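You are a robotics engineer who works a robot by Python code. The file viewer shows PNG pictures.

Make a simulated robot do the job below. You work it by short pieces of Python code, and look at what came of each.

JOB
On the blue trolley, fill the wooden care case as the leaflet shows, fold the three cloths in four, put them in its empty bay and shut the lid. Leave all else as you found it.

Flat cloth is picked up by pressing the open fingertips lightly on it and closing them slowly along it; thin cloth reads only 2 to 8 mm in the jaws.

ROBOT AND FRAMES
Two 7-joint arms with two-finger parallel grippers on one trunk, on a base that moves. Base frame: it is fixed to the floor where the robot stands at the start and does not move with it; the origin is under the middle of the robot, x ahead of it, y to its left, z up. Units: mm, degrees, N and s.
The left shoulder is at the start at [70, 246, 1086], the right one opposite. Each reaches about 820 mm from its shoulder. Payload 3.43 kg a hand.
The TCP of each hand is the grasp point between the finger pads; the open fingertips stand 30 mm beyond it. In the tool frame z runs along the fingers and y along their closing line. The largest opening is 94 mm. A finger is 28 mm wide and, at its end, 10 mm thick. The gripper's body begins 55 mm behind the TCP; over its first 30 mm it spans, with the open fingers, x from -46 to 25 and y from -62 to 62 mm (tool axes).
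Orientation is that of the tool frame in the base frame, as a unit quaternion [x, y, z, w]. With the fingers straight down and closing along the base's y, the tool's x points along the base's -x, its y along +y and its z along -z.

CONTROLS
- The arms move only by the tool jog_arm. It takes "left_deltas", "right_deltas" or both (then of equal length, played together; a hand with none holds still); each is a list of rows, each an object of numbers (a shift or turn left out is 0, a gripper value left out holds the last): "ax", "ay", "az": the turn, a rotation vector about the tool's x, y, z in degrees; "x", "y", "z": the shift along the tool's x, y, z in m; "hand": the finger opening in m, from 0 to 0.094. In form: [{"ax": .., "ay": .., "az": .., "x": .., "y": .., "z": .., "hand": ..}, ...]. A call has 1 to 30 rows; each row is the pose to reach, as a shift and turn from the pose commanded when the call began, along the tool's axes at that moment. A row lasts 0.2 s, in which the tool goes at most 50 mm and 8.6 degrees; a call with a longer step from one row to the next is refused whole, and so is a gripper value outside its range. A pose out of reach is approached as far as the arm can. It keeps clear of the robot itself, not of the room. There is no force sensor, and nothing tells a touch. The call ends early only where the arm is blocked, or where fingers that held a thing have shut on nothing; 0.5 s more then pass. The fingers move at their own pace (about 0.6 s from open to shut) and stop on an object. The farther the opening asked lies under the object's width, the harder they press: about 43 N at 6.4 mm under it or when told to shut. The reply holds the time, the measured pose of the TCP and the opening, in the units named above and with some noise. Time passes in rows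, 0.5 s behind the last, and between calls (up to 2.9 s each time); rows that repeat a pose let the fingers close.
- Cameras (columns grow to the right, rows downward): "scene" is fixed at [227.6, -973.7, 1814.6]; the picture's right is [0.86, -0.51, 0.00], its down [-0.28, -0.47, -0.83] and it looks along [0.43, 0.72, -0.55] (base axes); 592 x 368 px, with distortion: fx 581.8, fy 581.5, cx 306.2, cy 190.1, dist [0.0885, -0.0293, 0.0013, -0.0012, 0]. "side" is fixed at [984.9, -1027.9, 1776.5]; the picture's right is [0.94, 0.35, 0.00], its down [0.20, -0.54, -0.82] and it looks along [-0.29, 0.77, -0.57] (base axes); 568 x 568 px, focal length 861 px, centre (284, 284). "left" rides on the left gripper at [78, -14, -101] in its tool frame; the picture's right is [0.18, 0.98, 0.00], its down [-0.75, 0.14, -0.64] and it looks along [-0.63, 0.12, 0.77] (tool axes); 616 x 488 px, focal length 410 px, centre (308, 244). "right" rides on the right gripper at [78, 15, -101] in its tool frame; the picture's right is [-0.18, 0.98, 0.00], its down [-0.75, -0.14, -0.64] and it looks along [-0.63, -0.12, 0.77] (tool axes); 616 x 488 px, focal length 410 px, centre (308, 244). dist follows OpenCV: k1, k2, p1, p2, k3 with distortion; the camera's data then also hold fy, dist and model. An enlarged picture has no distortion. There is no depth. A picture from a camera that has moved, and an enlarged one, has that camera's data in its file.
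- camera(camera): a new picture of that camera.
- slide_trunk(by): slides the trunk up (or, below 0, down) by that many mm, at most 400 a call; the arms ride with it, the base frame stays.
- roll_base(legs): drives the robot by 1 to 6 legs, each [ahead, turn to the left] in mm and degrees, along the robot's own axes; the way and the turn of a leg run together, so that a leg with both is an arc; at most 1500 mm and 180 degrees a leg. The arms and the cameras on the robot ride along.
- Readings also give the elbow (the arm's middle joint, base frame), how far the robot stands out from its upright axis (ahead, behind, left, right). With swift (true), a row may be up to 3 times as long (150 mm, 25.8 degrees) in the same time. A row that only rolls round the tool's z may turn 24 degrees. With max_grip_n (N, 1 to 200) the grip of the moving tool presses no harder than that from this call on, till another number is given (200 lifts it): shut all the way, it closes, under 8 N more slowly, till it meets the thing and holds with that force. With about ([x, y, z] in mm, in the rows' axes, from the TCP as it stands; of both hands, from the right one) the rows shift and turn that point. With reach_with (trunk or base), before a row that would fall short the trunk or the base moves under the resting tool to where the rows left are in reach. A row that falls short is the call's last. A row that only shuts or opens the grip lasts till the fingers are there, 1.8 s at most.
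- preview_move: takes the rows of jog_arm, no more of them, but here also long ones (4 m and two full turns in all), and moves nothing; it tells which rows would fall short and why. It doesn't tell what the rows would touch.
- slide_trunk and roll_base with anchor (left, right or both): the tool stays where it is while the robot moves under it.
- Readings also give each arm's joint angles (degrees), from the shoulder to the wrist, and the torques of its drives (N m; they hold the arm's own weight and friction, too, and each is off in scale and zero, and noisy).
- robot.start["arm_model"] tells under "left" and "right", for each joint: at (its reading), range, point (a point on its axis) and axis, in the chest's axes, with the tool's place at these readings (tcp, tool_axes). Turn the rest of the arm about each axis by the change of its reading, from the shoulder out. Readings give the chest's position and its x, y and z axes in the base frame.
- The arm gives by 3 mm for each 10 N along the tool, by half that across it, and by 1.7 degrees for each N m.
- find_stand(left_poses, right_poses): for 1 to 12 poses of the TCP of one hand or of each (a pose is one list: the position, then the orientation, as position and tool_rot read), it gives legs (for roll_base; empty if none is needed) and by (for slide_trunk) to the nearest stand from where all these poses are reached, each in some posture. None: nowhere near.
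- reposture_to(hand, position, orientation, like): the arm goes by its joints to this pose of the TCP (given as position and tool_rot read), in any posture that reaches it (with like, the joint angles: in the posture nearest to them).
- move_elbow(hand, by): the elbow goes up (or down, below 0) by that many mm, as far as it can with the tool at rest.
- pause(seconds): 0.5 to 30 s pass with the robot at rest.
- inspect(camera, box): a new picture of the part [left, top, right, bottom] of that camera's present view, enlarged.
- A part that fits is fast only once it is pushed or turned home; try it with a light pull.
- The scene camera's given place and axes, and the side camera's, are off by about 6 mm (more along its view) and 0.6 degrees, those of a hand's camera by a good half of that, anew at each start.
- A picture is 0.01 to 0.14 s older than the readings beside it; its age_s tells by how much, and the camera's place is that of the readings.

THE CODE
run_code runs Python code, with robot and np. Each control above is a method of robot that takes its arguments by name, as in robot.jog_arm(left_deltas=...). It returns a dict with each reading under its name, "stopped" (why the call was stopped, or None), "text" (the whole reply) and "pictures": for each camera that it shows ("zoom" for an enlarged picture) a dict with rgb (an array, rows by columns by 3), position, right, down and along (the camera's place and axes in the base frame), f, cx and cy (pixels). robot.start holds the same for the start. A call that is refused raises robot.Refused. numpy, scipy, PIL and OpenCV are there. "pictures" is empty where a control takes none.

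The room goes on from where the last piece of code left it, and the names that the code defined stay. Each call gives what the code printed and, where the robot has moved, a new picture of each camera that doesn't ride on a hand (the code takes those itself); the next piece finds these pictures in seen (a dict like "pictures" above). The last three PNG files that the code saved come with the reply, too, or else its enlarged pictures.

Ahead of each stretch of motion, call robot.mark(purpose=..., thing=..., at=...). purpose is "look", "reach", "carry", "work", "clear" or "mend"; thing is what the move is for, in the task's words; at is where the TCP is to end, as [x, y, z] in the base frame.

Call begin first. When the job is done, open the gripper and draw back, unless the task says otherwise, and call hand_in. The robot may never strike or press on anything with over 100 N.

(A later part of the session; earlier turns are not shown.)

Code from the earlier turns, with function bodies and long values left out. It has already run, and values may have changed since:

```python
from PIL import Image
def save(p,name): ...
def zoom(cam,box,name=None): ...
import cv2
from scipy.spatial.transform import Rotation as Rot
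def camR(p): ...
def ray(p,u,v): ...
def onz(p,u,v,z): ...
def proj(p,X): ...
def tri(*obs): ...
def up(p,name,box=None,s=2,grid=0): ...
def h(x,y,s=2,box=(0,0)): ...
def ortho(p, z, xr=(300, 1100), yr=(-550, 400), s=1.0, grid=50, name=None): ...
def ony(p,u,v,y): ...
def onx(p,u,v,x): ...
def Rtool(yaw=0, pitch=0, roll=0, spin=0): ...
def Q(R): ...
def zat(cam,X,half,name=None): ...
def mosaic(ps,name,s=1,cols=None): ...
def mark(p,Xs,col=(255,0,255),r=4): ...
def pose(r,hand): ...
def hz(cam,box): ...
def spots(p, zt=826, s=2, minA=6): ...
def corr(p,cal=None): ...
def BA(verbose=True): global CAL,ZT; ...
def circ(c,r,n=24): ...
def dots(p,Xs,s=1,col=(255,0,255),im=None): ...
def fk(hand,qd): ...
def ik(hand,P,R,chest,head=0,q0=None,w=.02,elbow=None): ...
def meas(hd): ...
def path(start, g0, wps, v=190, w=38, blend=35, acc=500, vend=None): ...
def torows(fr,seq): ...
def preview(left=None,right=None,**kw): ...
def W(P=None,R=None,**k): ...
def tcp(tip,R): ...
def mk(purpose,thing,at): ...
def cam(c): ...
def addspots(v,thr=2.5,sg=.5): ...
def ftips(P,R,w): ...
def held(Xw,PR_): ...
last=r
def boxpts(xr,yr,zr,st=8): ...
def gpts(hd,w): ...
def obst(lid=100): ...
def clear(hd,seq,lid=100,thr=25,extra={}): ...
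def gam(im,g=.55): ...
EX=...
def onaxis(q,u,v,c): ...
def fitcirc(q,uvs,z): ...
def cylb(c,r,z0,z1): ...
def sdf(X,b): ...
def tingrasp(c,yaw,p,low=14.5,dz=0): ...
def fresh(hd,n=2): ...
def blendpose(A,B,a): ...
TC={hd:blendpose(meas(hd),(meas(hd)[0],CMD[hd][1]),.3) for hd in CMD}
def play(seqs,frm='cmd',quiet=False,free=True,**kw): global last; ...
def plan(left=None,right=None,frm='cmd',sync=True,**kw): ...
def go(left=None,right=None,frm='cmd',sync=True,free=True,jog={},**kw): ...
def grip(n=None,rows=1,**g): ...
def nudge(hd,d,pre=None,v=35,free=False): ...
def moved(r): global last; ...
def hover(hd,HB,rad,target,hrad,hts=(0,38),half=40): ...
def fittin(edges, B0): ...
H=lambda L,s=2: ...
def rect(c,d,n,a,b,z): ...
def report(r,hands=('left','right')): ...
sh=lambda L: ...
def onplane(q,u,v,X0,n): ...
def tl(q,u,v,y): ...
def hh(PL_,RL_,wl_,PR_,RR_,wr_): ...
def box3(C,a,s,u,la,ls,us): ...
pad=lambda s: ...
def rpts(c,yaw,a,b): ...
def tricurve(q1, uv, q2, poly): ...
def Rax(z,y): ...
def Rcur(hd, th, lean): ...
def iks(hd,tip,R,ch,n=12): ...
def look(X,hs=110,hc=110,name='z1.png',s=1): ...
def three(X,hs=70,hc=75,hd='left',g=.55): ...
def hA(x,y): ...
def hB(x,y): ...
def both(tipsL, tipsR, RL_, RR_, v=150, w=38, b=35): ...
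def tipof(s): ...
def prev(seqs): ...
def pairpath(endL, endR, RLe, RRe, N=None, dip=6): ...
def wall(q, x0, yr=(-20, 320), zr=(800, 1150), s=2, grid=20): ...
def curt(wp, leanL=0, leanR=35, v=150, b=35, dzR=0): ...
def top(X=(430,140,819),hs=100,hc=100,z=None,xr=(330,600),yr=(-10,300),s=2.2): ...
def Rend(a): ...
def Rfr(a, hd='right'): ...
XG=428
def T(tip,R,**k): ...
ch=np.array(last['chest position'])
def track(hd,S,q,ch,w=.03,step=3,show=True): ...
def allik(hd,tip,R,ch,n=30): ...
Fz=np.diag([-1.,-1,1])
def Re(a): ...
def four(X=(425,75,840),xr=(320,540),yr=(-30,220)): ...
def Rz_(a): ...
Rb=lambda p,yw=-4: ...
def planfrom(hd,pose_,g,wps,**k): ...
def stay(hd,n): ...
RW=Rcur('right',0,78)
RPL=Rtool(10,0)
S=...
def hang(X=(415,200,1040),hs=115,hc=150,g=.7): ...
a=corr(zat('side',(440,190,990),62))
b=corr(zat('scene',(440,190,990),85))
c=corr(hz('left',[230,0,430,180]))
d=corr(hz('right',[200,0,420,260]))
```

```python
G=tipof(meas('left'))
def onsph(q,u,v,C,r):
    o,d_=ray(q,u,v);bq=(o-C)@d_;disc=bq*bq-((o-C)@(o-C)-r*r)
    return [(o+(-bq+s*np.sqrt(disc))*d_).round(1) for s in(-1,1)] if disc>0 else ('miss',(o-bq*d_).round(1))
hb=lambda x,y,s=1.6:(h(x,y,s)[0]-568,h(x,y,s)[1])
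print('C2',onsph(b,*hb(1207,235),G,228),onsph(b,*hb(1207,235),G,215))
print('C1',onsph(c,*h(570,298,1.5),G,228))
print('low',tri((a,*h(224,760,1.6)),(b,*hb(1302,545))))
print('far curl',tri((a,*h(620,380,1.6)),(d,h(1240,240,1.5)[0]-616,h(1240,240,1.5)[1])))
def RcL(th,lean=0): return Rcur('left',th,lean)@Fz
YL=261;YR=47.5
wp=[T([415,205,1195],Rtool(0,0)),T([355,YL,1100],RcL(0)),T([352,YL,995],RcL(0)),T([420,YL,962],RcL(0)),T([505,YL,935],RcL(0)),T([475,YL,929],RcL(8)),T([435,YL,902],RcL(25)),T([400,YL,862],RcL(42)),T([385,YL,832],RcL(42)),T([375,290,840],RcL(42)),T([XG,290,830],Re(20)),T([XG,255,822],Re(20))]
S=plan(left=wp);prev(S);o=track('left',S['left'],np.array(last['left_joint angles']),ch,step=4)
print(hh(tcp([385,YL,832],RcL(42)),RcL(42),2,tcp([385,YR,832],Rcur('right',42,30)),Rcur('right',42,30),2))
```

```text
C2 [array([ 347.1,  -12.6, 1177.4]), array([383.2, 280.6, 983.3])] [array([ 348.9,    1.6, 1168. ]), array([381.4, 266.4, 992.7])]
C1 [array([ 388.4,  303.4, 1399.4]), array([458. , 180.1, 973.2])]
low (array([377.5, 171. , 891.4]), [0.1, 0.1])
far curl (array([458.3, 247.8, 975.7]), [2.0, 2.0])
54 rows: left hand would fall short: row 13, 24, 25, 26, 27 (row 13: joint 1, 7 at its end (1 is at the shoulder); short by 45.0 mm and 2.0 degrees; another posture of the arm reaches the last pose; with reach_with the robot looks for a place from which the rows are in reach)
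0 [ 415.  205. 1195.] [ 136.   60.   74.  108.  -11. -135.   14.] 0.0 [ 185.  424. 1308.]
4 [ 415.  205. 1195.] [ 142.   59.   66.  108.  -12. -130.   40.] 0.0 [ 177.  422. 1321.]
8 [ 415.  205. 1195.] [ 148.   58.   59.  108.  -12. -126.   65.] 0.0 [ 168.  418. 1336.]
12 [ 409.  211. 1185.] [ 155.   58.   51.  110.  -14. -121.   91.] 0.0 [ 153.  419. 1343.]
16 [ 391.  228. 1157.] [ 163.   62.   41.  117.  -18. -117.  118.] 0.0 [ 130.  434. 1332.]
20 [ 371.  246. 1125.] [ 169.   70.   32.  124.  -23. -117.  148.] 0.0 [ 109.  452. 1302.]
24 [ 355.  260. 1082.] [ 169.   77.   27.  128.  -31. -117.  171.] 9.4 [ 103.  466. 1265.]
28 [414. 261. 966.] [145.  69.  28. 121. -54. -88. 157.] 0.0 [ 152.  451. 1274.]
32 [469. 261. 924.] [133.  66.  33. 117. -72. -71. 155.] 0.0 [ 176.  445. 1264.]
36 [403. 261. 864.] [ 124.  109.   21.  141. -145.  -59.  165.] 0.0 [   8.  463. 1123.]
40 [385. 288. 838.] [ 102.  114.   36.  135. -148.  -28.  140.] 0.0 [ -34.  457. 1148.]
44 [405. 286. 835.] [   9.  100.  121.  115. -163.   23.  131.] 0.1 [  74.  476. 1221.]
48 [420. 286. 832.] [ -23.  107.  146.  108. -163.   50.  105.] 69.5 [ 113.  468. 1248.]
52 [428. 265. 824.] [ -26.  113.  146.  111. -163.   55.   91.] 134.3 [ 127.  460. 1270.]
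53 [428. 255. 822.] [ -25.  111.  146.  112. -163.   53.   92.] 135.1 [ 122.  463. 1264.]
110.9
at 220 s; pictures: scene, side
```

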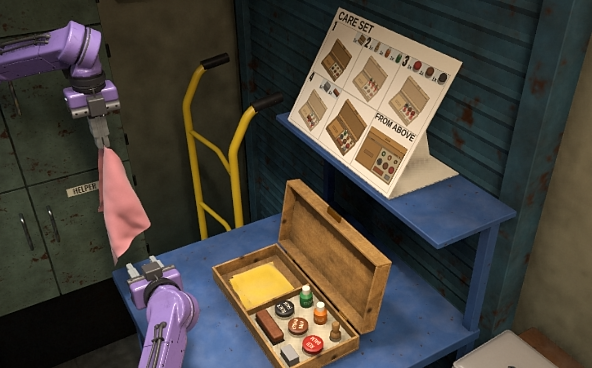

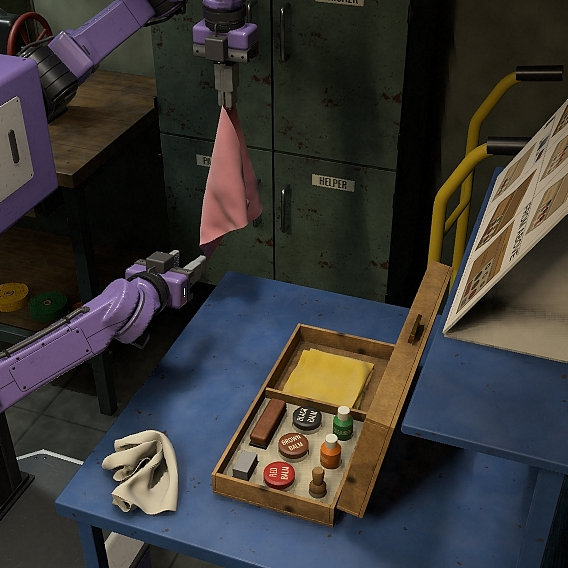

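```python
def RcL(th,lean=0,tw=0): return Rcur('left',th,lean)@Fz@Rot.from_euler('z',tw,degrees=True).as_matrix()
for lean,tw in((0,25),(15,20)):
    f=lambda th:RcL(th,lean,tw)
    wp=[T([415,205,1195],Rtool(0,0)),T([362,YL,1100],f(0)),T([355,YL,995],f(0)),T([420,YL,962],f(0)),T([505,YL,935],f(0)),T([475,YL,929],f(8)),T([435,YL,902],f(22)),T([400,YL,862],f(35)),T([385,YL,832],f(35)),T([375,290,845],f(35)),T([395,300,850],Re(60)),T([XG,290,830],Re(20)),T([XG,255,822],Re(20))]
    print(lean,tw,f(0).round(2).tolist())
    S=plan(left=wp);prev(S);o=track('left',S['left'],np.array(last['left_joint angles']),ch,step=4)
```

```text
0 25 [[-0.42, -0.91, 0.0], [-0.91, 0.42, 0.0], [0.0, 0.0, -1.0]]
52 rows: every row is in reach
0 [ 415.  205. 1195.] [ 136.   60.   74.  108.  -11. -135.   14.] 0.0 [ 185.  424. 1308.]
4 [ 415.  205. 1195.] [ 142.   59.   66.  108.  -12. -131.   40.] 0.0 [ 177.  422. 1321.]
8 [ 415.  205. 1195.] [ 148.   58.   59.  108.  -12. -126.   65.] 0.0 [ 168.  418. 1335.]
12 [ 409.  212. 1184.] [ 155.   58.   51.  111.  -14. -121.   90.] 0.0 [ 153.  420. 1341.]
16 [ 386.  236. 1143.] [ 162.   66.   40.  119.  -20. -117.  118.] 0.0 [ 126.  442. 1317.]
20 [ 365.  257. 1097.] [ 169.   76.   30.  127.  -28. -118.  148.] 0.0 [ 104.  464. 1272.]
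24 [392. 261. 976.] [149.  75.  27. 126. -54. -95. 136.] 0.0 [ 130.  463. 1256.]
28 [483. 261. 930.] [129.  61.  36. 110. -62. -74. 126.] 0.0 [ 199.  431. 1274.]
32 [399. 261. 858.] [ 124.  104.   23.  140. -136.  -62.  141.] 0.0 [  31.  471. 1139.]
36 [381. 291. 846.] [ 109.  112.   40.  135. -117.  -49.  101.] 0.0 [ -18.  461. 1142.]
40 [390. 294. 847.] [112. 103.  43. 120. -72. -56.  50.] 0.0 [  27.  473. 1156.]
44 [399. 298. 844.] [110.  86.  41. 101. -36. -68.  14.] 0.0 [ 109.  474. 1187.]
48 [423. 289. 833.] [ 84.  69.  49.  72.  21. -88. -17.] 0.0 [ 183.  449. 1160.]
51 [428. 255. 822.] [ 77.  64.  51.  70.  28. -89. -21.] 0.0 [ 201.  437. 1144.]
15 20 [[-0.34, -0.94, 0.0], [-0.91, 0.33, -0.26], [0.24, -0.09, -0.97]]
52 rows: every row is in reach
0 [ 415.  205. 1195.] [ 136.   60.   74.  108.  -11. -135.   14.] 0.0 [ 185.  424. 1308.]
4 [ 415.  205. 1195.] [ 142.   59.   66.  108.  -12. -130.   40.] 0.0 [ 177.  422. 1321.]
8 [ 415.  205. 1195.] [ 148.   58.   59.  108.  -12. -126.   65.] 0.0 [ 168.  418. 1336.]
12 [ 408.  212. 1184.] [ 155.   58.   51.  110.  -13. -121.   90.] 0.0 [ 153.  421. 1340.]
16 [ 387.  233. 1147.] [ 161.   69.   41.  116.  -16. -117.  115.] 0.0 [ 124.  449. 1303.]
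20 [ 367.  255. 1105.] [ 168.   86.   33.  123.  -22. -120.  145.] 0.0 [  94.  474. 1222.]
24 [369. 261. 991.] [ 165.  101.   21.  127.  -45. -113.  142.] 0.0 [  78.  473. 1142.]
28 [497. 261. 935.] [128.  60.  35.  98. -39. -71. 109.] 0.0 [ 203.  430. 1271.]
32 [412. 261. 875.] [ 128.  111.   30.  133. -103.  -56.  112.] 0.0 [   6.  462. 1118.]
36 [379. 290. 846.] [118. 121.  36. 130. -95. -49.  81.] 0.0 [ -45.  444. 1110.]
40 [388. 294. 848.] [126. 108.  33. 117. -64. -63.  47.] 0.0 [  19.  467. 1131.]
44 [399. 298. 844.] [123.  84.  27. 101. -35. -67.  13.] 0.0 [ 113.  473. 1195.]
48 [423. 289. 833.] [ 88.  68.  42.  72.  24. -87. -19.] 0.0 [ 190.  447. 1167.]
51 [428. 255. 822.] [ 81.  63.  45.  70.  32. -89. -23.] 0.0 [ 208.  434. 1150.]
at 220 s; pictures: scene, side
```

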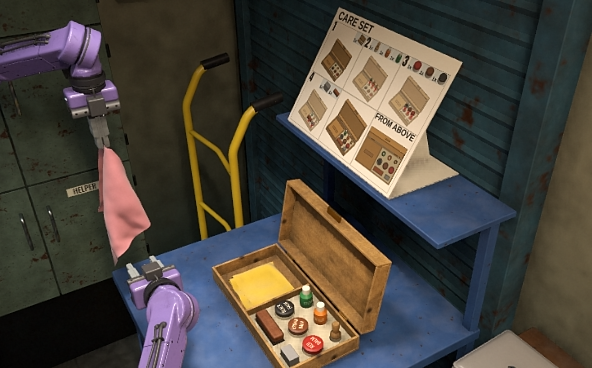

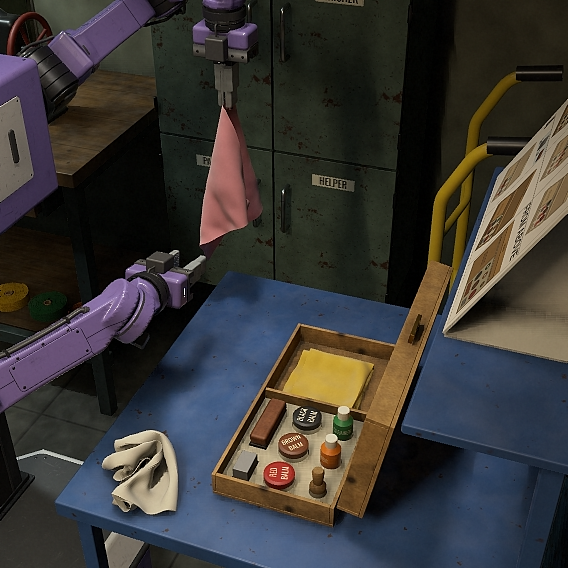

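```python
S=plan(left=[T([428,205,1195],Rtool(0,0))],right=[T([368,85,992],RW,g=38)],acc=150)
prev(S);mk('reach','pink cloth',S['right'][-1][0])
r=play(S)
```

```text
14 rows: every row is in reach
left at [ 428.3  205.4 1224.4] err [ 0.3  0.4 -0.6] rot err [-0.3 -0.1 -0. ] w 2.0 elbow [168.0, 409.0, 1349.0] q [151.8, 55.0, 53.1, 105.6, -13.2, -121.5, 84.1]
right at [368.7  55.8 997.9] err [ 0.7  0.1 -0.3] rot err [-0.1  0.1  0.1] w 37.8 elbow [227.0, -431.0, 989.0] q [36.2, 30.4, 116.7, 115.1, -81.4, -37.3, -32.9]
t 222.8 chest [-6.8, -59.7, 1193.6] stopped None
   NOTE ["left joints allow a turn about the tool's z of: [290.0, -100.0]", "right joints allow a turn about the tool's z of: [340.0, -140.0]"]
at 223 s; pictures: scene, side
```

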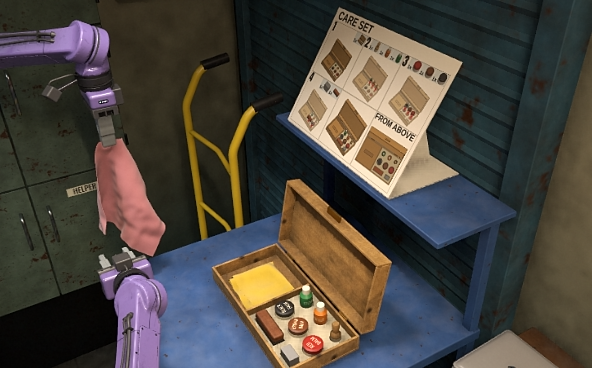

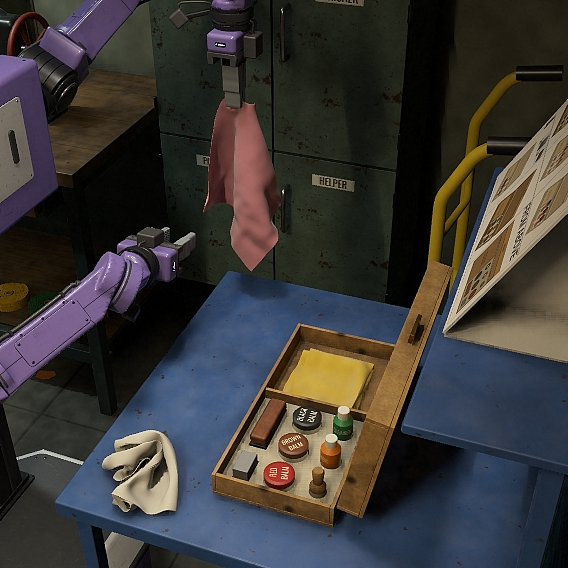

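```python
def hang2(X,hs=62,hc=85,hd='right',g=.75):
    a=corr(zat('side',X,hs));b=corr(zat('scene',X,hc));c=corr(cam(hd));d=corr(cam('left' if hd=='right' else 'right'))
    mosaic([gam(a['rgb'],g),gam(b['rgb'],g+.2)],'z1.png',1.6);mosaic([gam(c['rgb'],g),gam(d['rgb'],g-.2)],'z2.png',1.5);return a,b,c,d
a,b,c,d=hang2((385,175,1000),70,95)
```

```text
at 224 s; pictures: z1.png, z2.png
```

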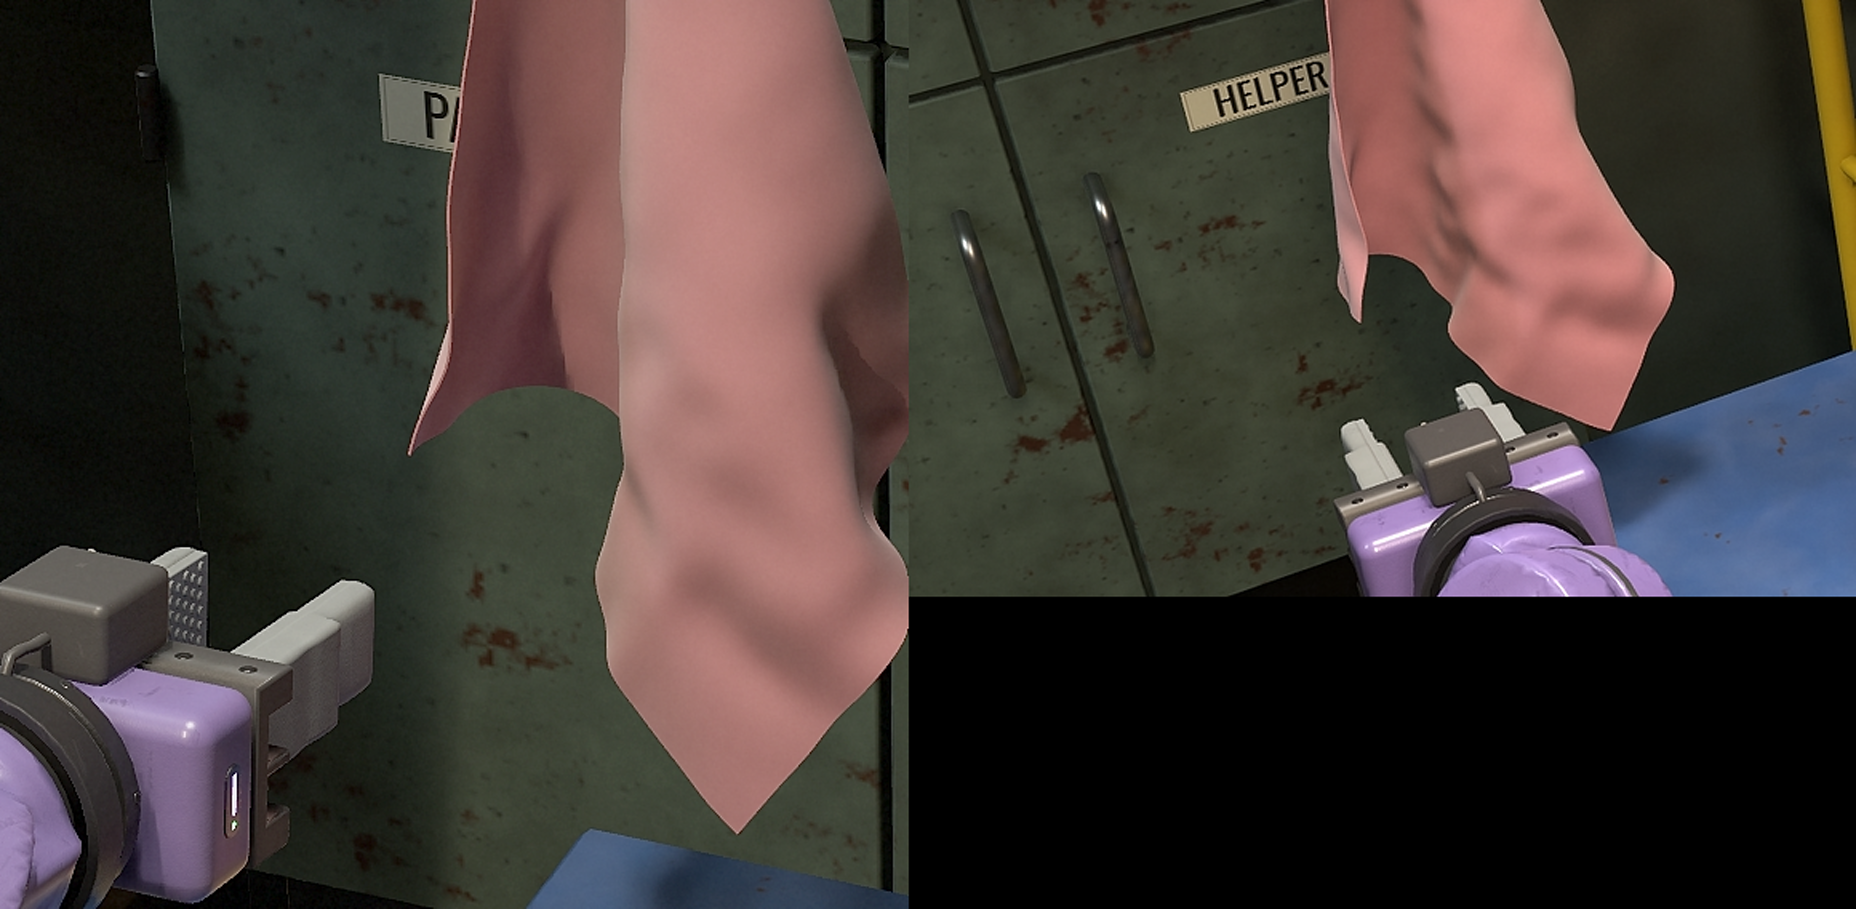

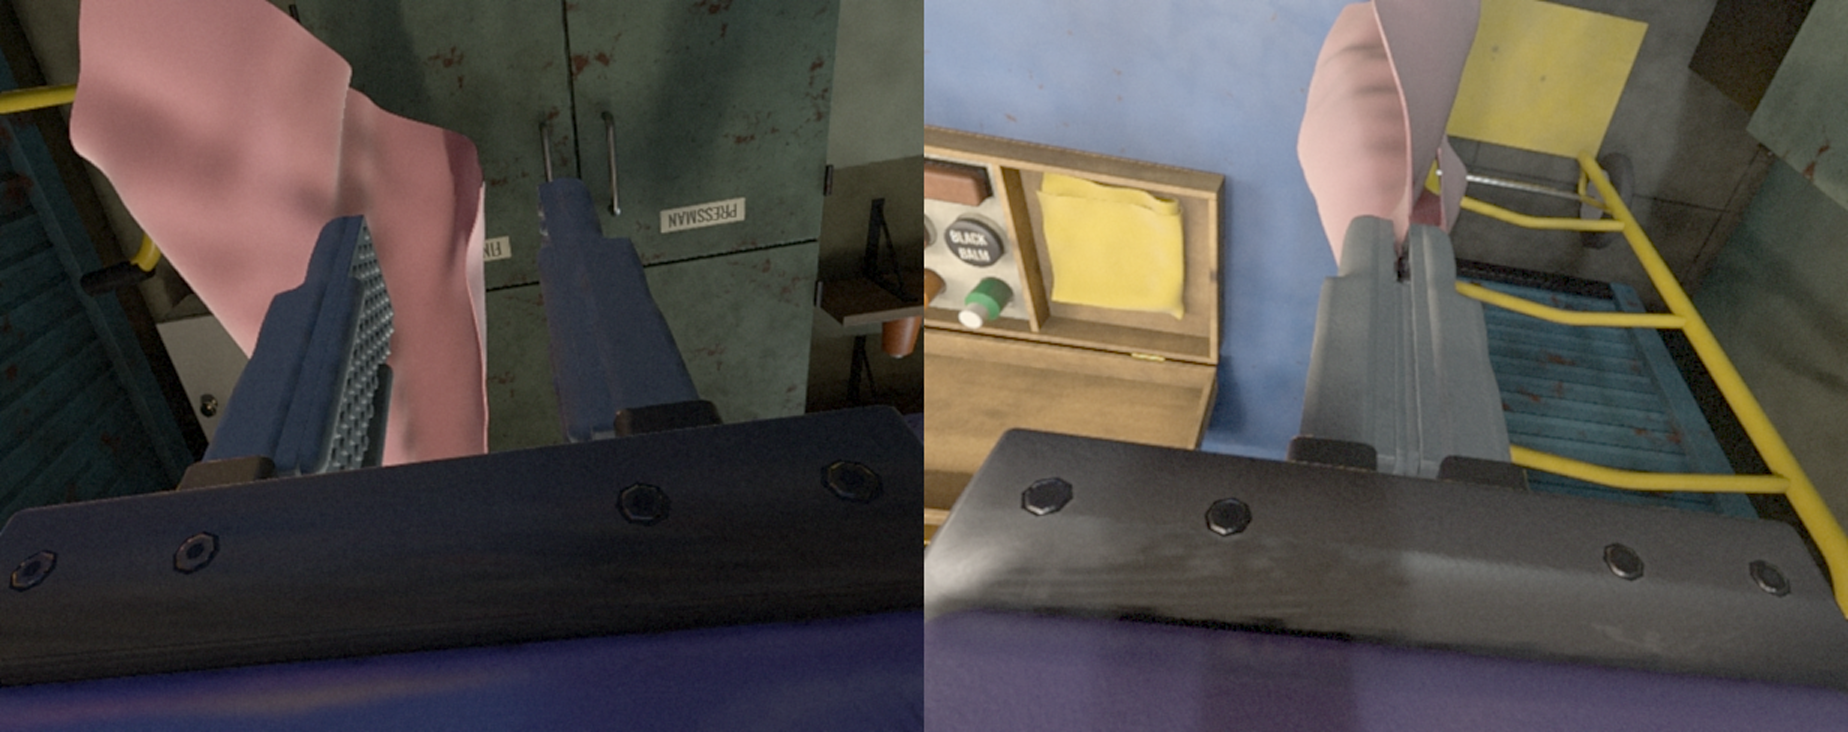

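```python
ha=lambda x,y,s=1.6:h(x,y,s)
C=tri((a,*ha(410,455)),(b,*hb(1360,322)),(c,*h(484,182,1.5)));print(C,np.linalg.norm(C[0]-tipof(meas('left'))))
print(tri((a,*ha(410,455)),(b,*hb(1360,322))))
edgeA=np.array([ha(*p) for p in[(410,455),(430,410),(449,360),(449,300),(448,230),(456,140),(468,50),(474,0)]])
for p in[(1363,290),(1367,255),(1360,210),(1345,150),(1335,90)]:
    print(p,tricurve(b,hb(*p),a,edgeA))
```

```text
(array([367.1, 171.2, 992.6]), [1.5, 0.5, 1.9]) 213.60957771206674
(array([367.8, 172.7, 991.2]), [0.1, 0.1])
(1363, 290) (array([ 372.8,  177.1, 1004.5]), [0.1, 0.1])
(1367, 255) (array([ 378.3,  179.5, 1020.5]), [0.1, 0.1])
(1360, 210) (array([ 379.8,  179.2, 1045.2]), [0.1, 0.1])
(1345, 150) (array([ 380.2,  184.7, 1074.1]), [0.0, 0.0])
(1335, 90) (array([ 382.6,  190.3, 1101.4]), [0.2, 0.2])
at 224 s; pictures: none, as the robot has not moved
```

```python
mk('reach','pink cloth',tcp([372,191,1003],RW))
r=go(right=[T([372,155,1006],RW,g=36,v=110,b=15),T([372,191,1002],RW,g=34,v=70)])
a,b,c,d=hang2((375,185,1000),40,55)
```

```text
right at [ 371.9  162.  1007.7] err [-0.1  0.3 -0.5] rot err [-0.1  0.3 -0.2] w 34.8 elbow [264.0, -337.0, 986.9] q [42.2, 11.2, 110.9, 101.1, -96.2, -35.0, -21.0]
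t 226.3 chest [-6.8, -59.7, 1193.8] stopped None
   NOTE ["right joints allow a turn about the tool's z of: [200.0, -150.0]"]
at 226 s; pictures: scene, side, z1.png, z2.png
```

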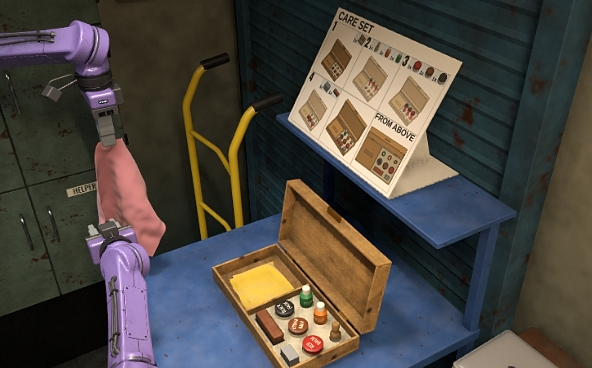

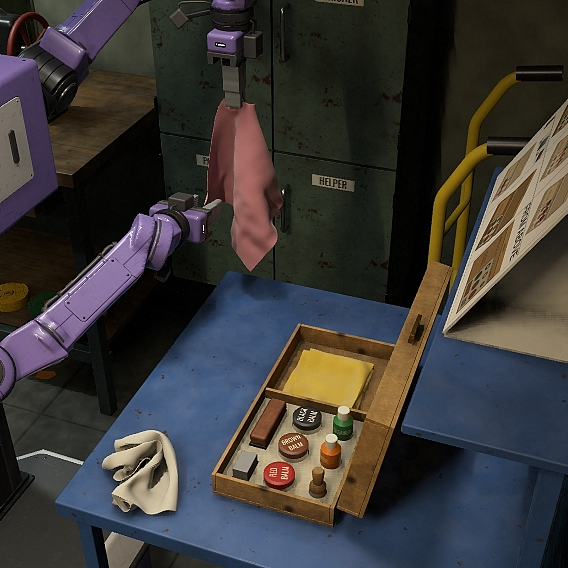

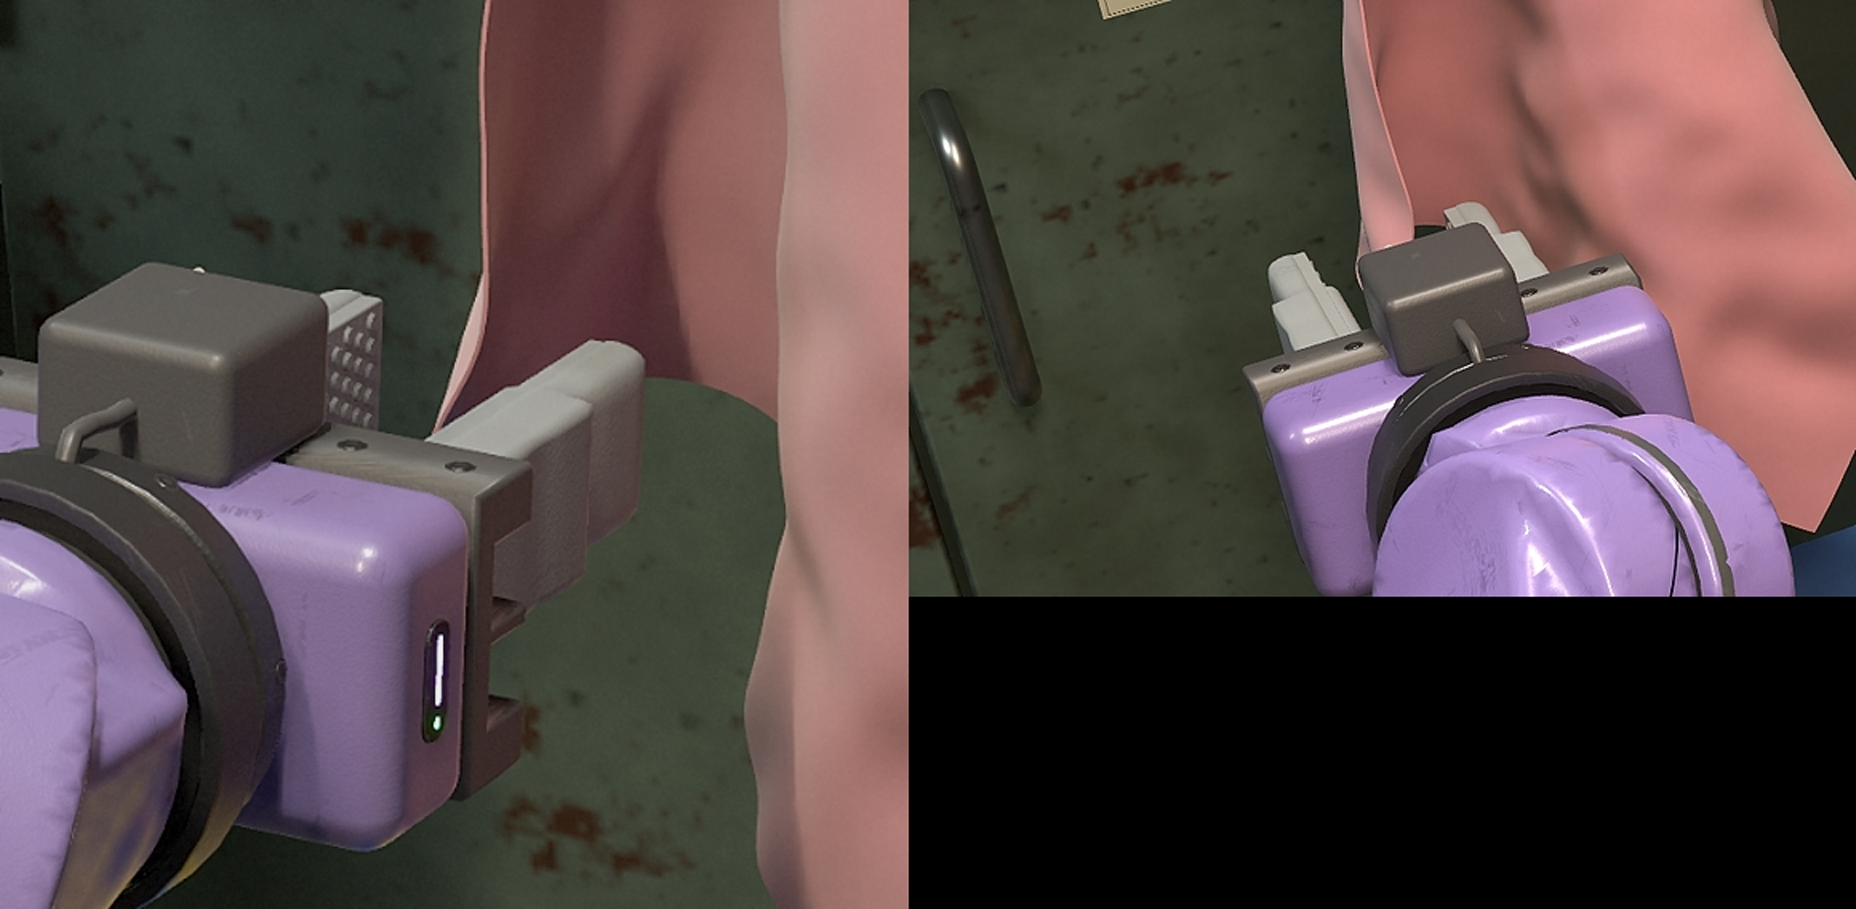

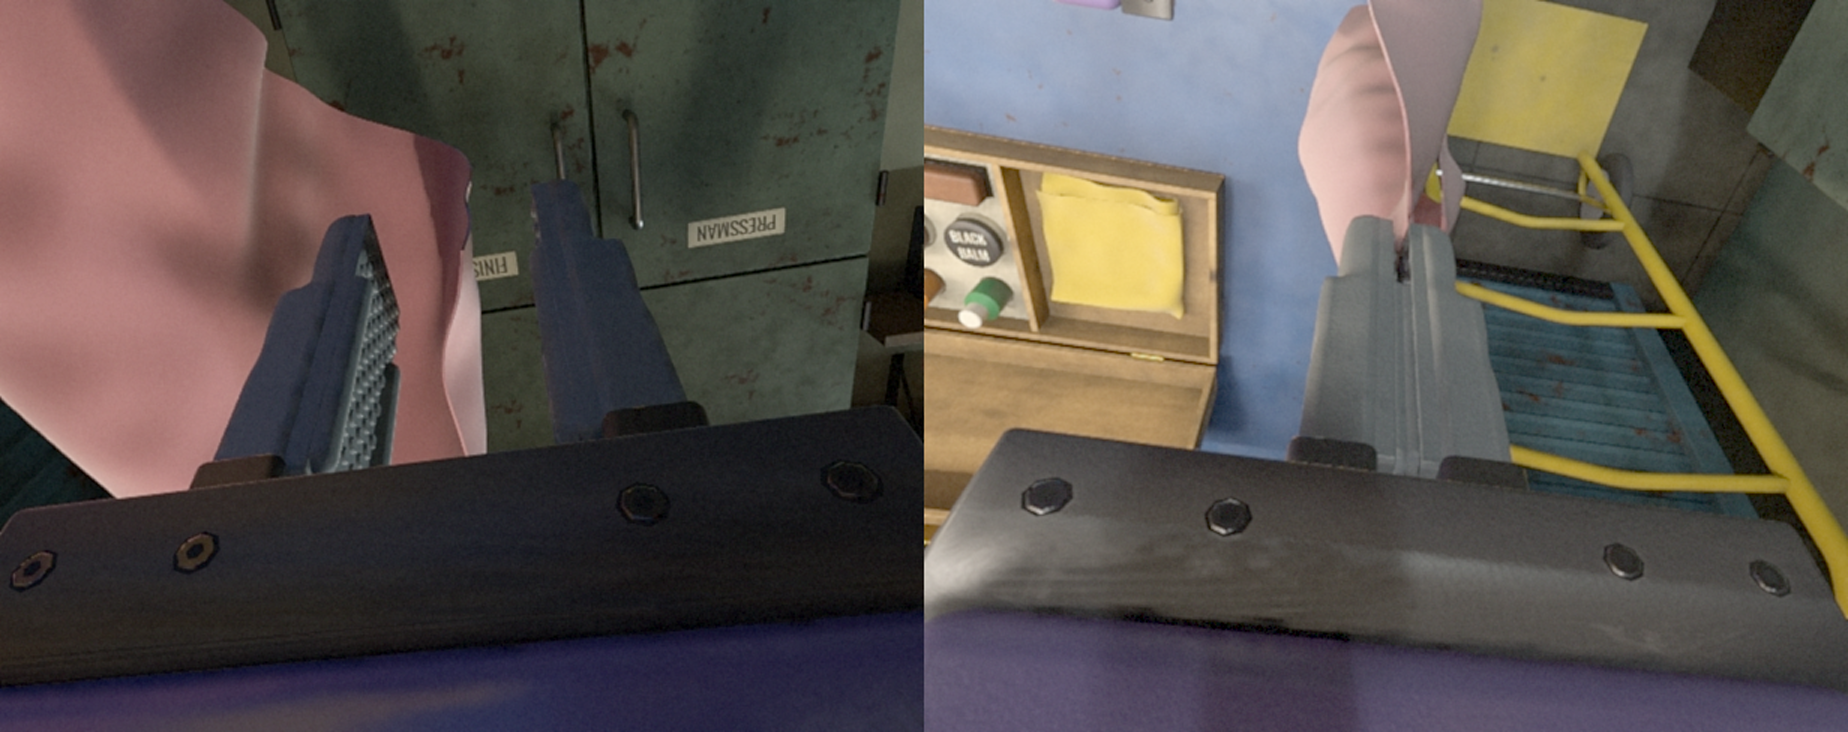

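```python
r=grip(right=0,rows=2)
LL,TW,LR=35,15,8
def curt2(wp,v=150,b=35,dzR=0,dxR=0):
    return both([[x,YL,z] for x,z,t in wp],[[x+dxR,YR,z+dzR] for x,z,t in wp],[RcL(t,LL,TW) for x,z,t in wp],[Rcur('right',t,LR) for x,z,t in wp],v=v,b=b)
YL=256;YR=54
S=pairpath([358,YL,1100],[358,YR,1100],RcL(0,LL,TW),Rcur('right',0,LR));prev(S)
print(min(hh(*l_,*r_) for l_,r_ in zip(S['left'],S['right'])))
sv=dict(TC)
for hd in TC: TC[hd]=S[hd][-1][:2]
S2=curt2([(352,995,0),(420,962,0),(505,935,0),(475,929,8),(435,902,25),(400,862,40),(385,832,40)])
TC.update(sv)
SS={hd:S[hd]+S2[hd] for hd in S};prev(SS)
for hd in S: o=track(hd,SS[hd],np.array(last[hd+'_joint angles']),ch,step=4)
c=hz('right',[240,60,400,220]);Image.fromarray(cv2.resize(gam(c['rgb'],.55),None,fx=1.3,fy=1.3)).save('z2.png')
```

```text
right at [ 372.   162.  1008.6] err [0.1 0.1 0.7] rot err [-0.1  0.1 -0.3] w 1.6 elbow [264.0, -336.0, 987.0] q [42.3, 11.1, 110.9, 101.1, -96.3, -35.0, -20.8]
t 227.0 chest [-6.9, -59.9, 1193.8] stopped None
   NOTE ["right joints allow a turn about the tool's z of: [200.0, -150.0]"]
15 rows: every row is in reach
148.6
32 rows: every row is in reach
0 [ 428.  206. 1194.] [ 152.   55.   53.  105.  -13. -121.   84.] 0.0 [ 167.  409. 1350.]
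4 [ 413.  232. 1182.] [ 156.   61.   46.  105.   -8. -121.   98.] 0.0 [ 146.  431. 1329.]
8 [ 388.  255. 1149.] [ 163.   77.   37.  110.   -8. -120.  119.] 0.0 [ 110.  465. 1265.]
12 [ 362.  257. 1107.] [ 163.  100.   40.  118.  -15. -122.  146.] 0.0 [  74.  475. 1154.]
16 [ 356.  256. 1064.] [ 160.  109.   38.  122.  -23. -121.  147.] 0.0 [  58.  466. 1114.]
20 [403. 256. 971.] [ 169.  103.   11.  113.  -39. -100.  125.] 0.1 [  79.  469. 1128.]
24 [494. 256. 933.] [126.  65.  30.  93. -17. -67.  89.] 0.0 [ 187.  443. 1253.]
28 [419. 256. 884.] [128. 111.  31. 121. -64. -50.  78.] 0.0 [   8.  462. 1118.]
31 [385. 256. 832.] [128. 125.  24. 121. -69. -44.  59.] 0.0 [ -46.  430. 1076.]
0 [ 372.  189. 1002.] [ 43.  12. 111. 102. -97. -36. -20.] 0.0 [ 266. -338.  988.]
4 [ 364.  140. 1015.] [ 56.  17. 109. 111. -96. -58.   8.] 0.0 [ 303. -366. 1041.]
8 [ 359.   87. 1050.] [ 79.  16. 106. 111. -73. -86.  28.] 0.0 [ 345. -359. 1146.]
12 [ 358.   57. 1093.] [  99.    8.  100.   99.  -45. -107.   38.] 0.0 [ 349. -316. 1246.]
16 [ 356.   54. 1064.] [  98.    6.   97.   99.  -47. -108.   38.] 0.0 [ 350. -310. 1238.]
20 [403.  54. 971.] [  86.    6.   93.   93.  -61. -102.   28.] 0.0 [ 353. -308. 1177.]
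24 [494.  54. 933.] [ 82.   2.  93.  73. -69. -99.  11.] 0.0 [ 350. -284. 1153.]
28 [419.  54. 884.] [  79.    5.   78.  105. -108.  -96.   45.] 0.0 [ 347. -303. 1133.]
31 [385.  54. 832.] [  74.    1.   68.  106. -122. -101.   58.] 0.0 [ 337. -283. 1101.]
at 227 s; pictures: scene, side, z2.png
```

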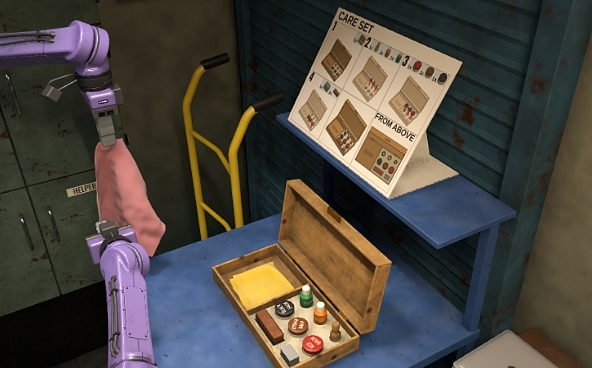

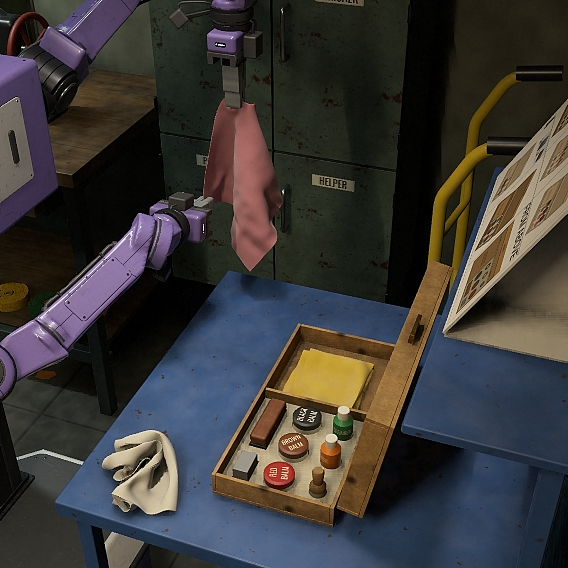

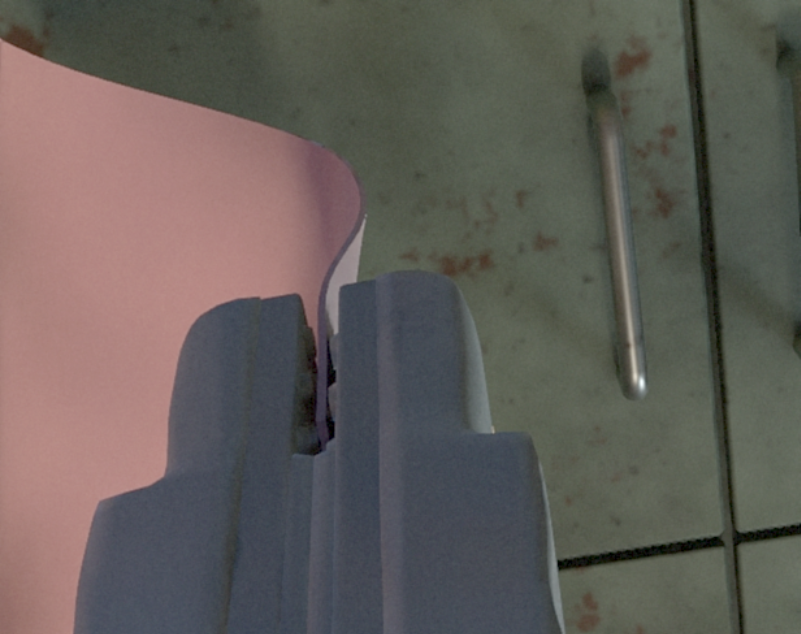

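```python
mk('work','pink cloth',S['right'][-1][0])
r=play(S)
a=corr(zat('side',(358,155,980),135));b=corr(zat('scene',(358,155,980),150))
mosaic([gam(a['rgb'],.7),gam(b['rgb'],.9)],'z1.png',1.5)
mosaic([wall(a,358),wall(b,358)],'z2.png')
```

```text
left at [ 357.9  272.7 1124.6] err [-0.1 -0.5  0. ] rot err [ 0.1  0.1 -0.2] w 1.9 elbow [61.0, 474.0, 1154.0] q [147.3, 101.6, 53.2, 120.4, -16.5, -118.2, 145.8]
right at [ 358.2   49.6 1130.2] err [ 0.2 -0.2  0.5] rot err [-0.1  0.  -0.2] w 1.6 elbow [345.0, -307.0, 1259.0] q [102.1, 5.6, 99.6, 96.6, -40.9, -111.2, 39.1]
t 230.5 chest [-6.7, -59.8, 1193.3] stopped None
   NOTE ["left joints allow a turn about the tool's z of: [320.0, -30.0]", "right joints allow a turn about the tool's z of: [200.0, -240.0]"]
at 231 s; pictures: scene, side, z1.png, z2.png
```

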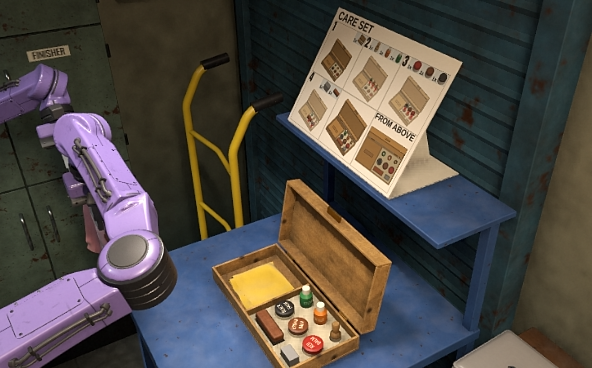

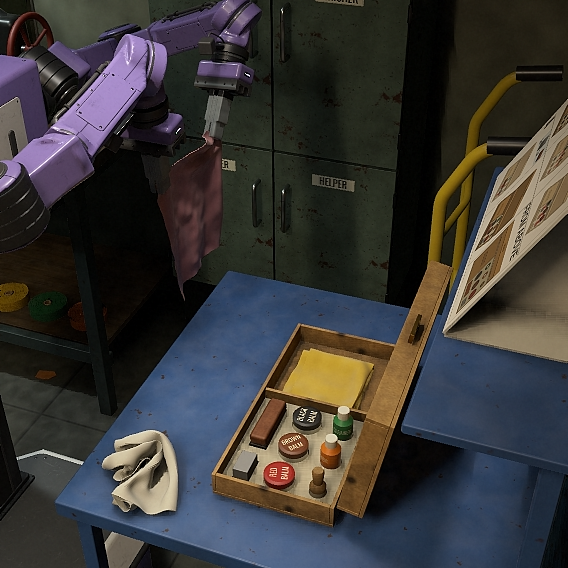

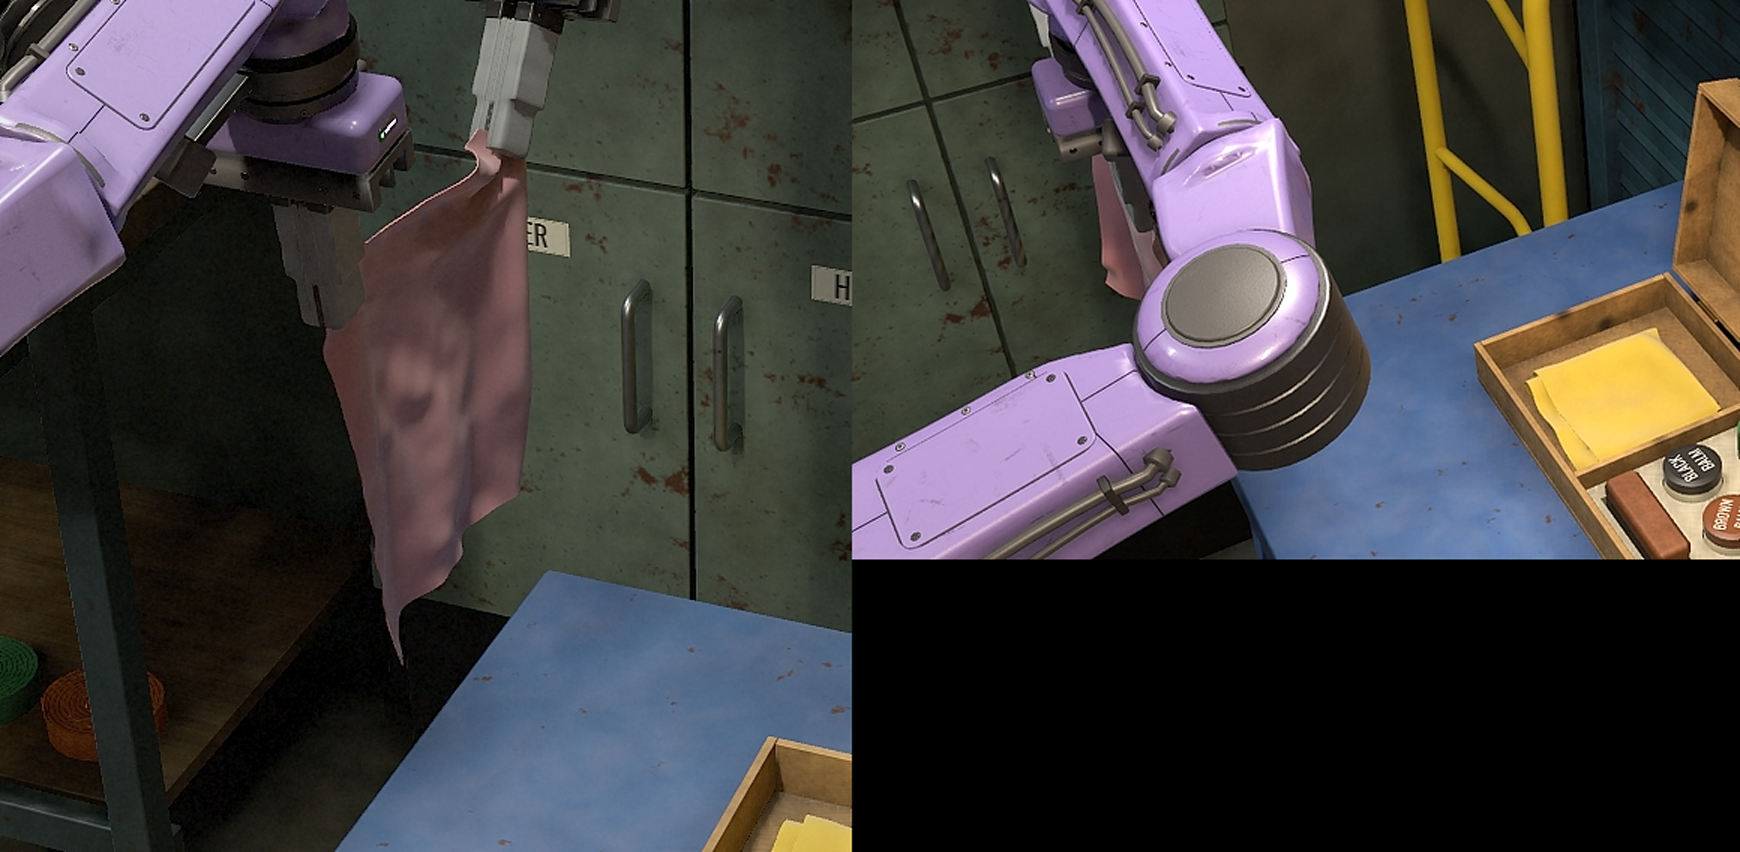

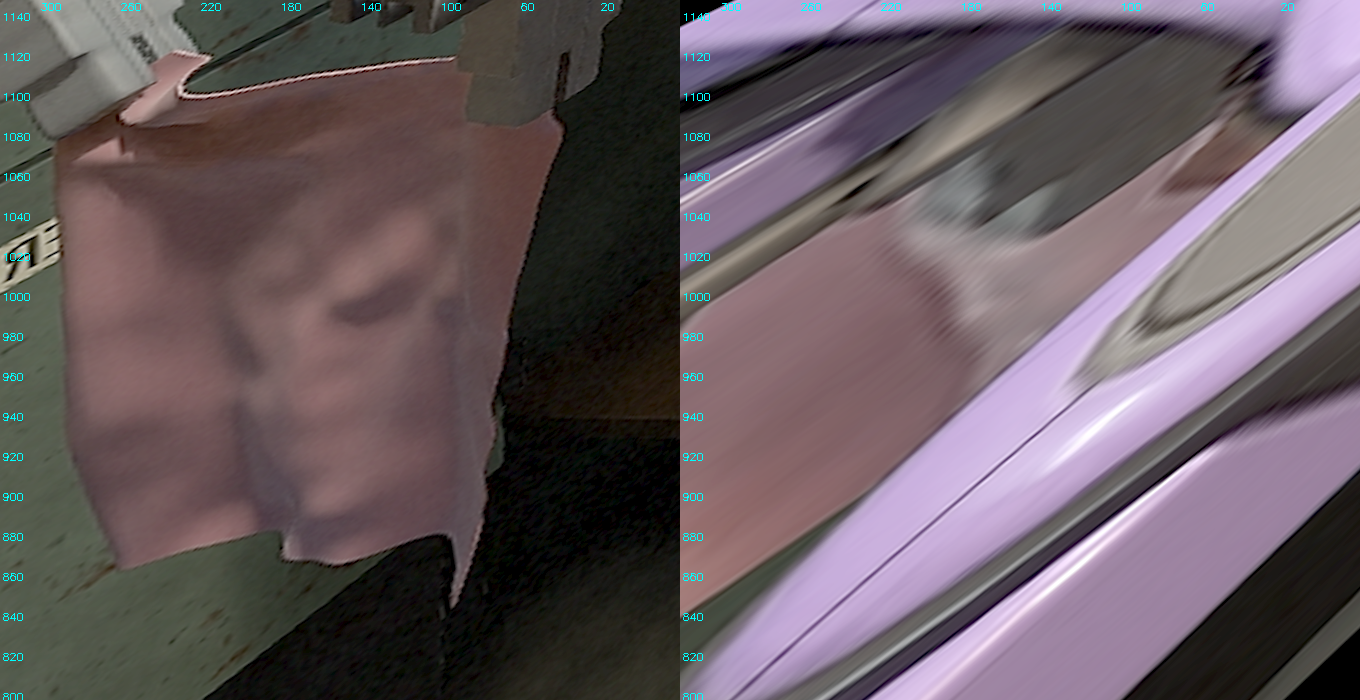

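```python
a=corr(zat('side',(358,155,990),100));b=corr(zat('side',(358,240,1095),30));c=corr(cam('left'));d=corr(cam('right'))
mosaic([gam(a['rgb'],.55),gam(b['rgb'],.55)],'z1.png',1.5);mosaic([gam(c['rgb'],.55),gam(d['rgb'],.55)],'z2.png',1.5)
```

```text
at 231 s; pictures: z1.png, z2.png
```

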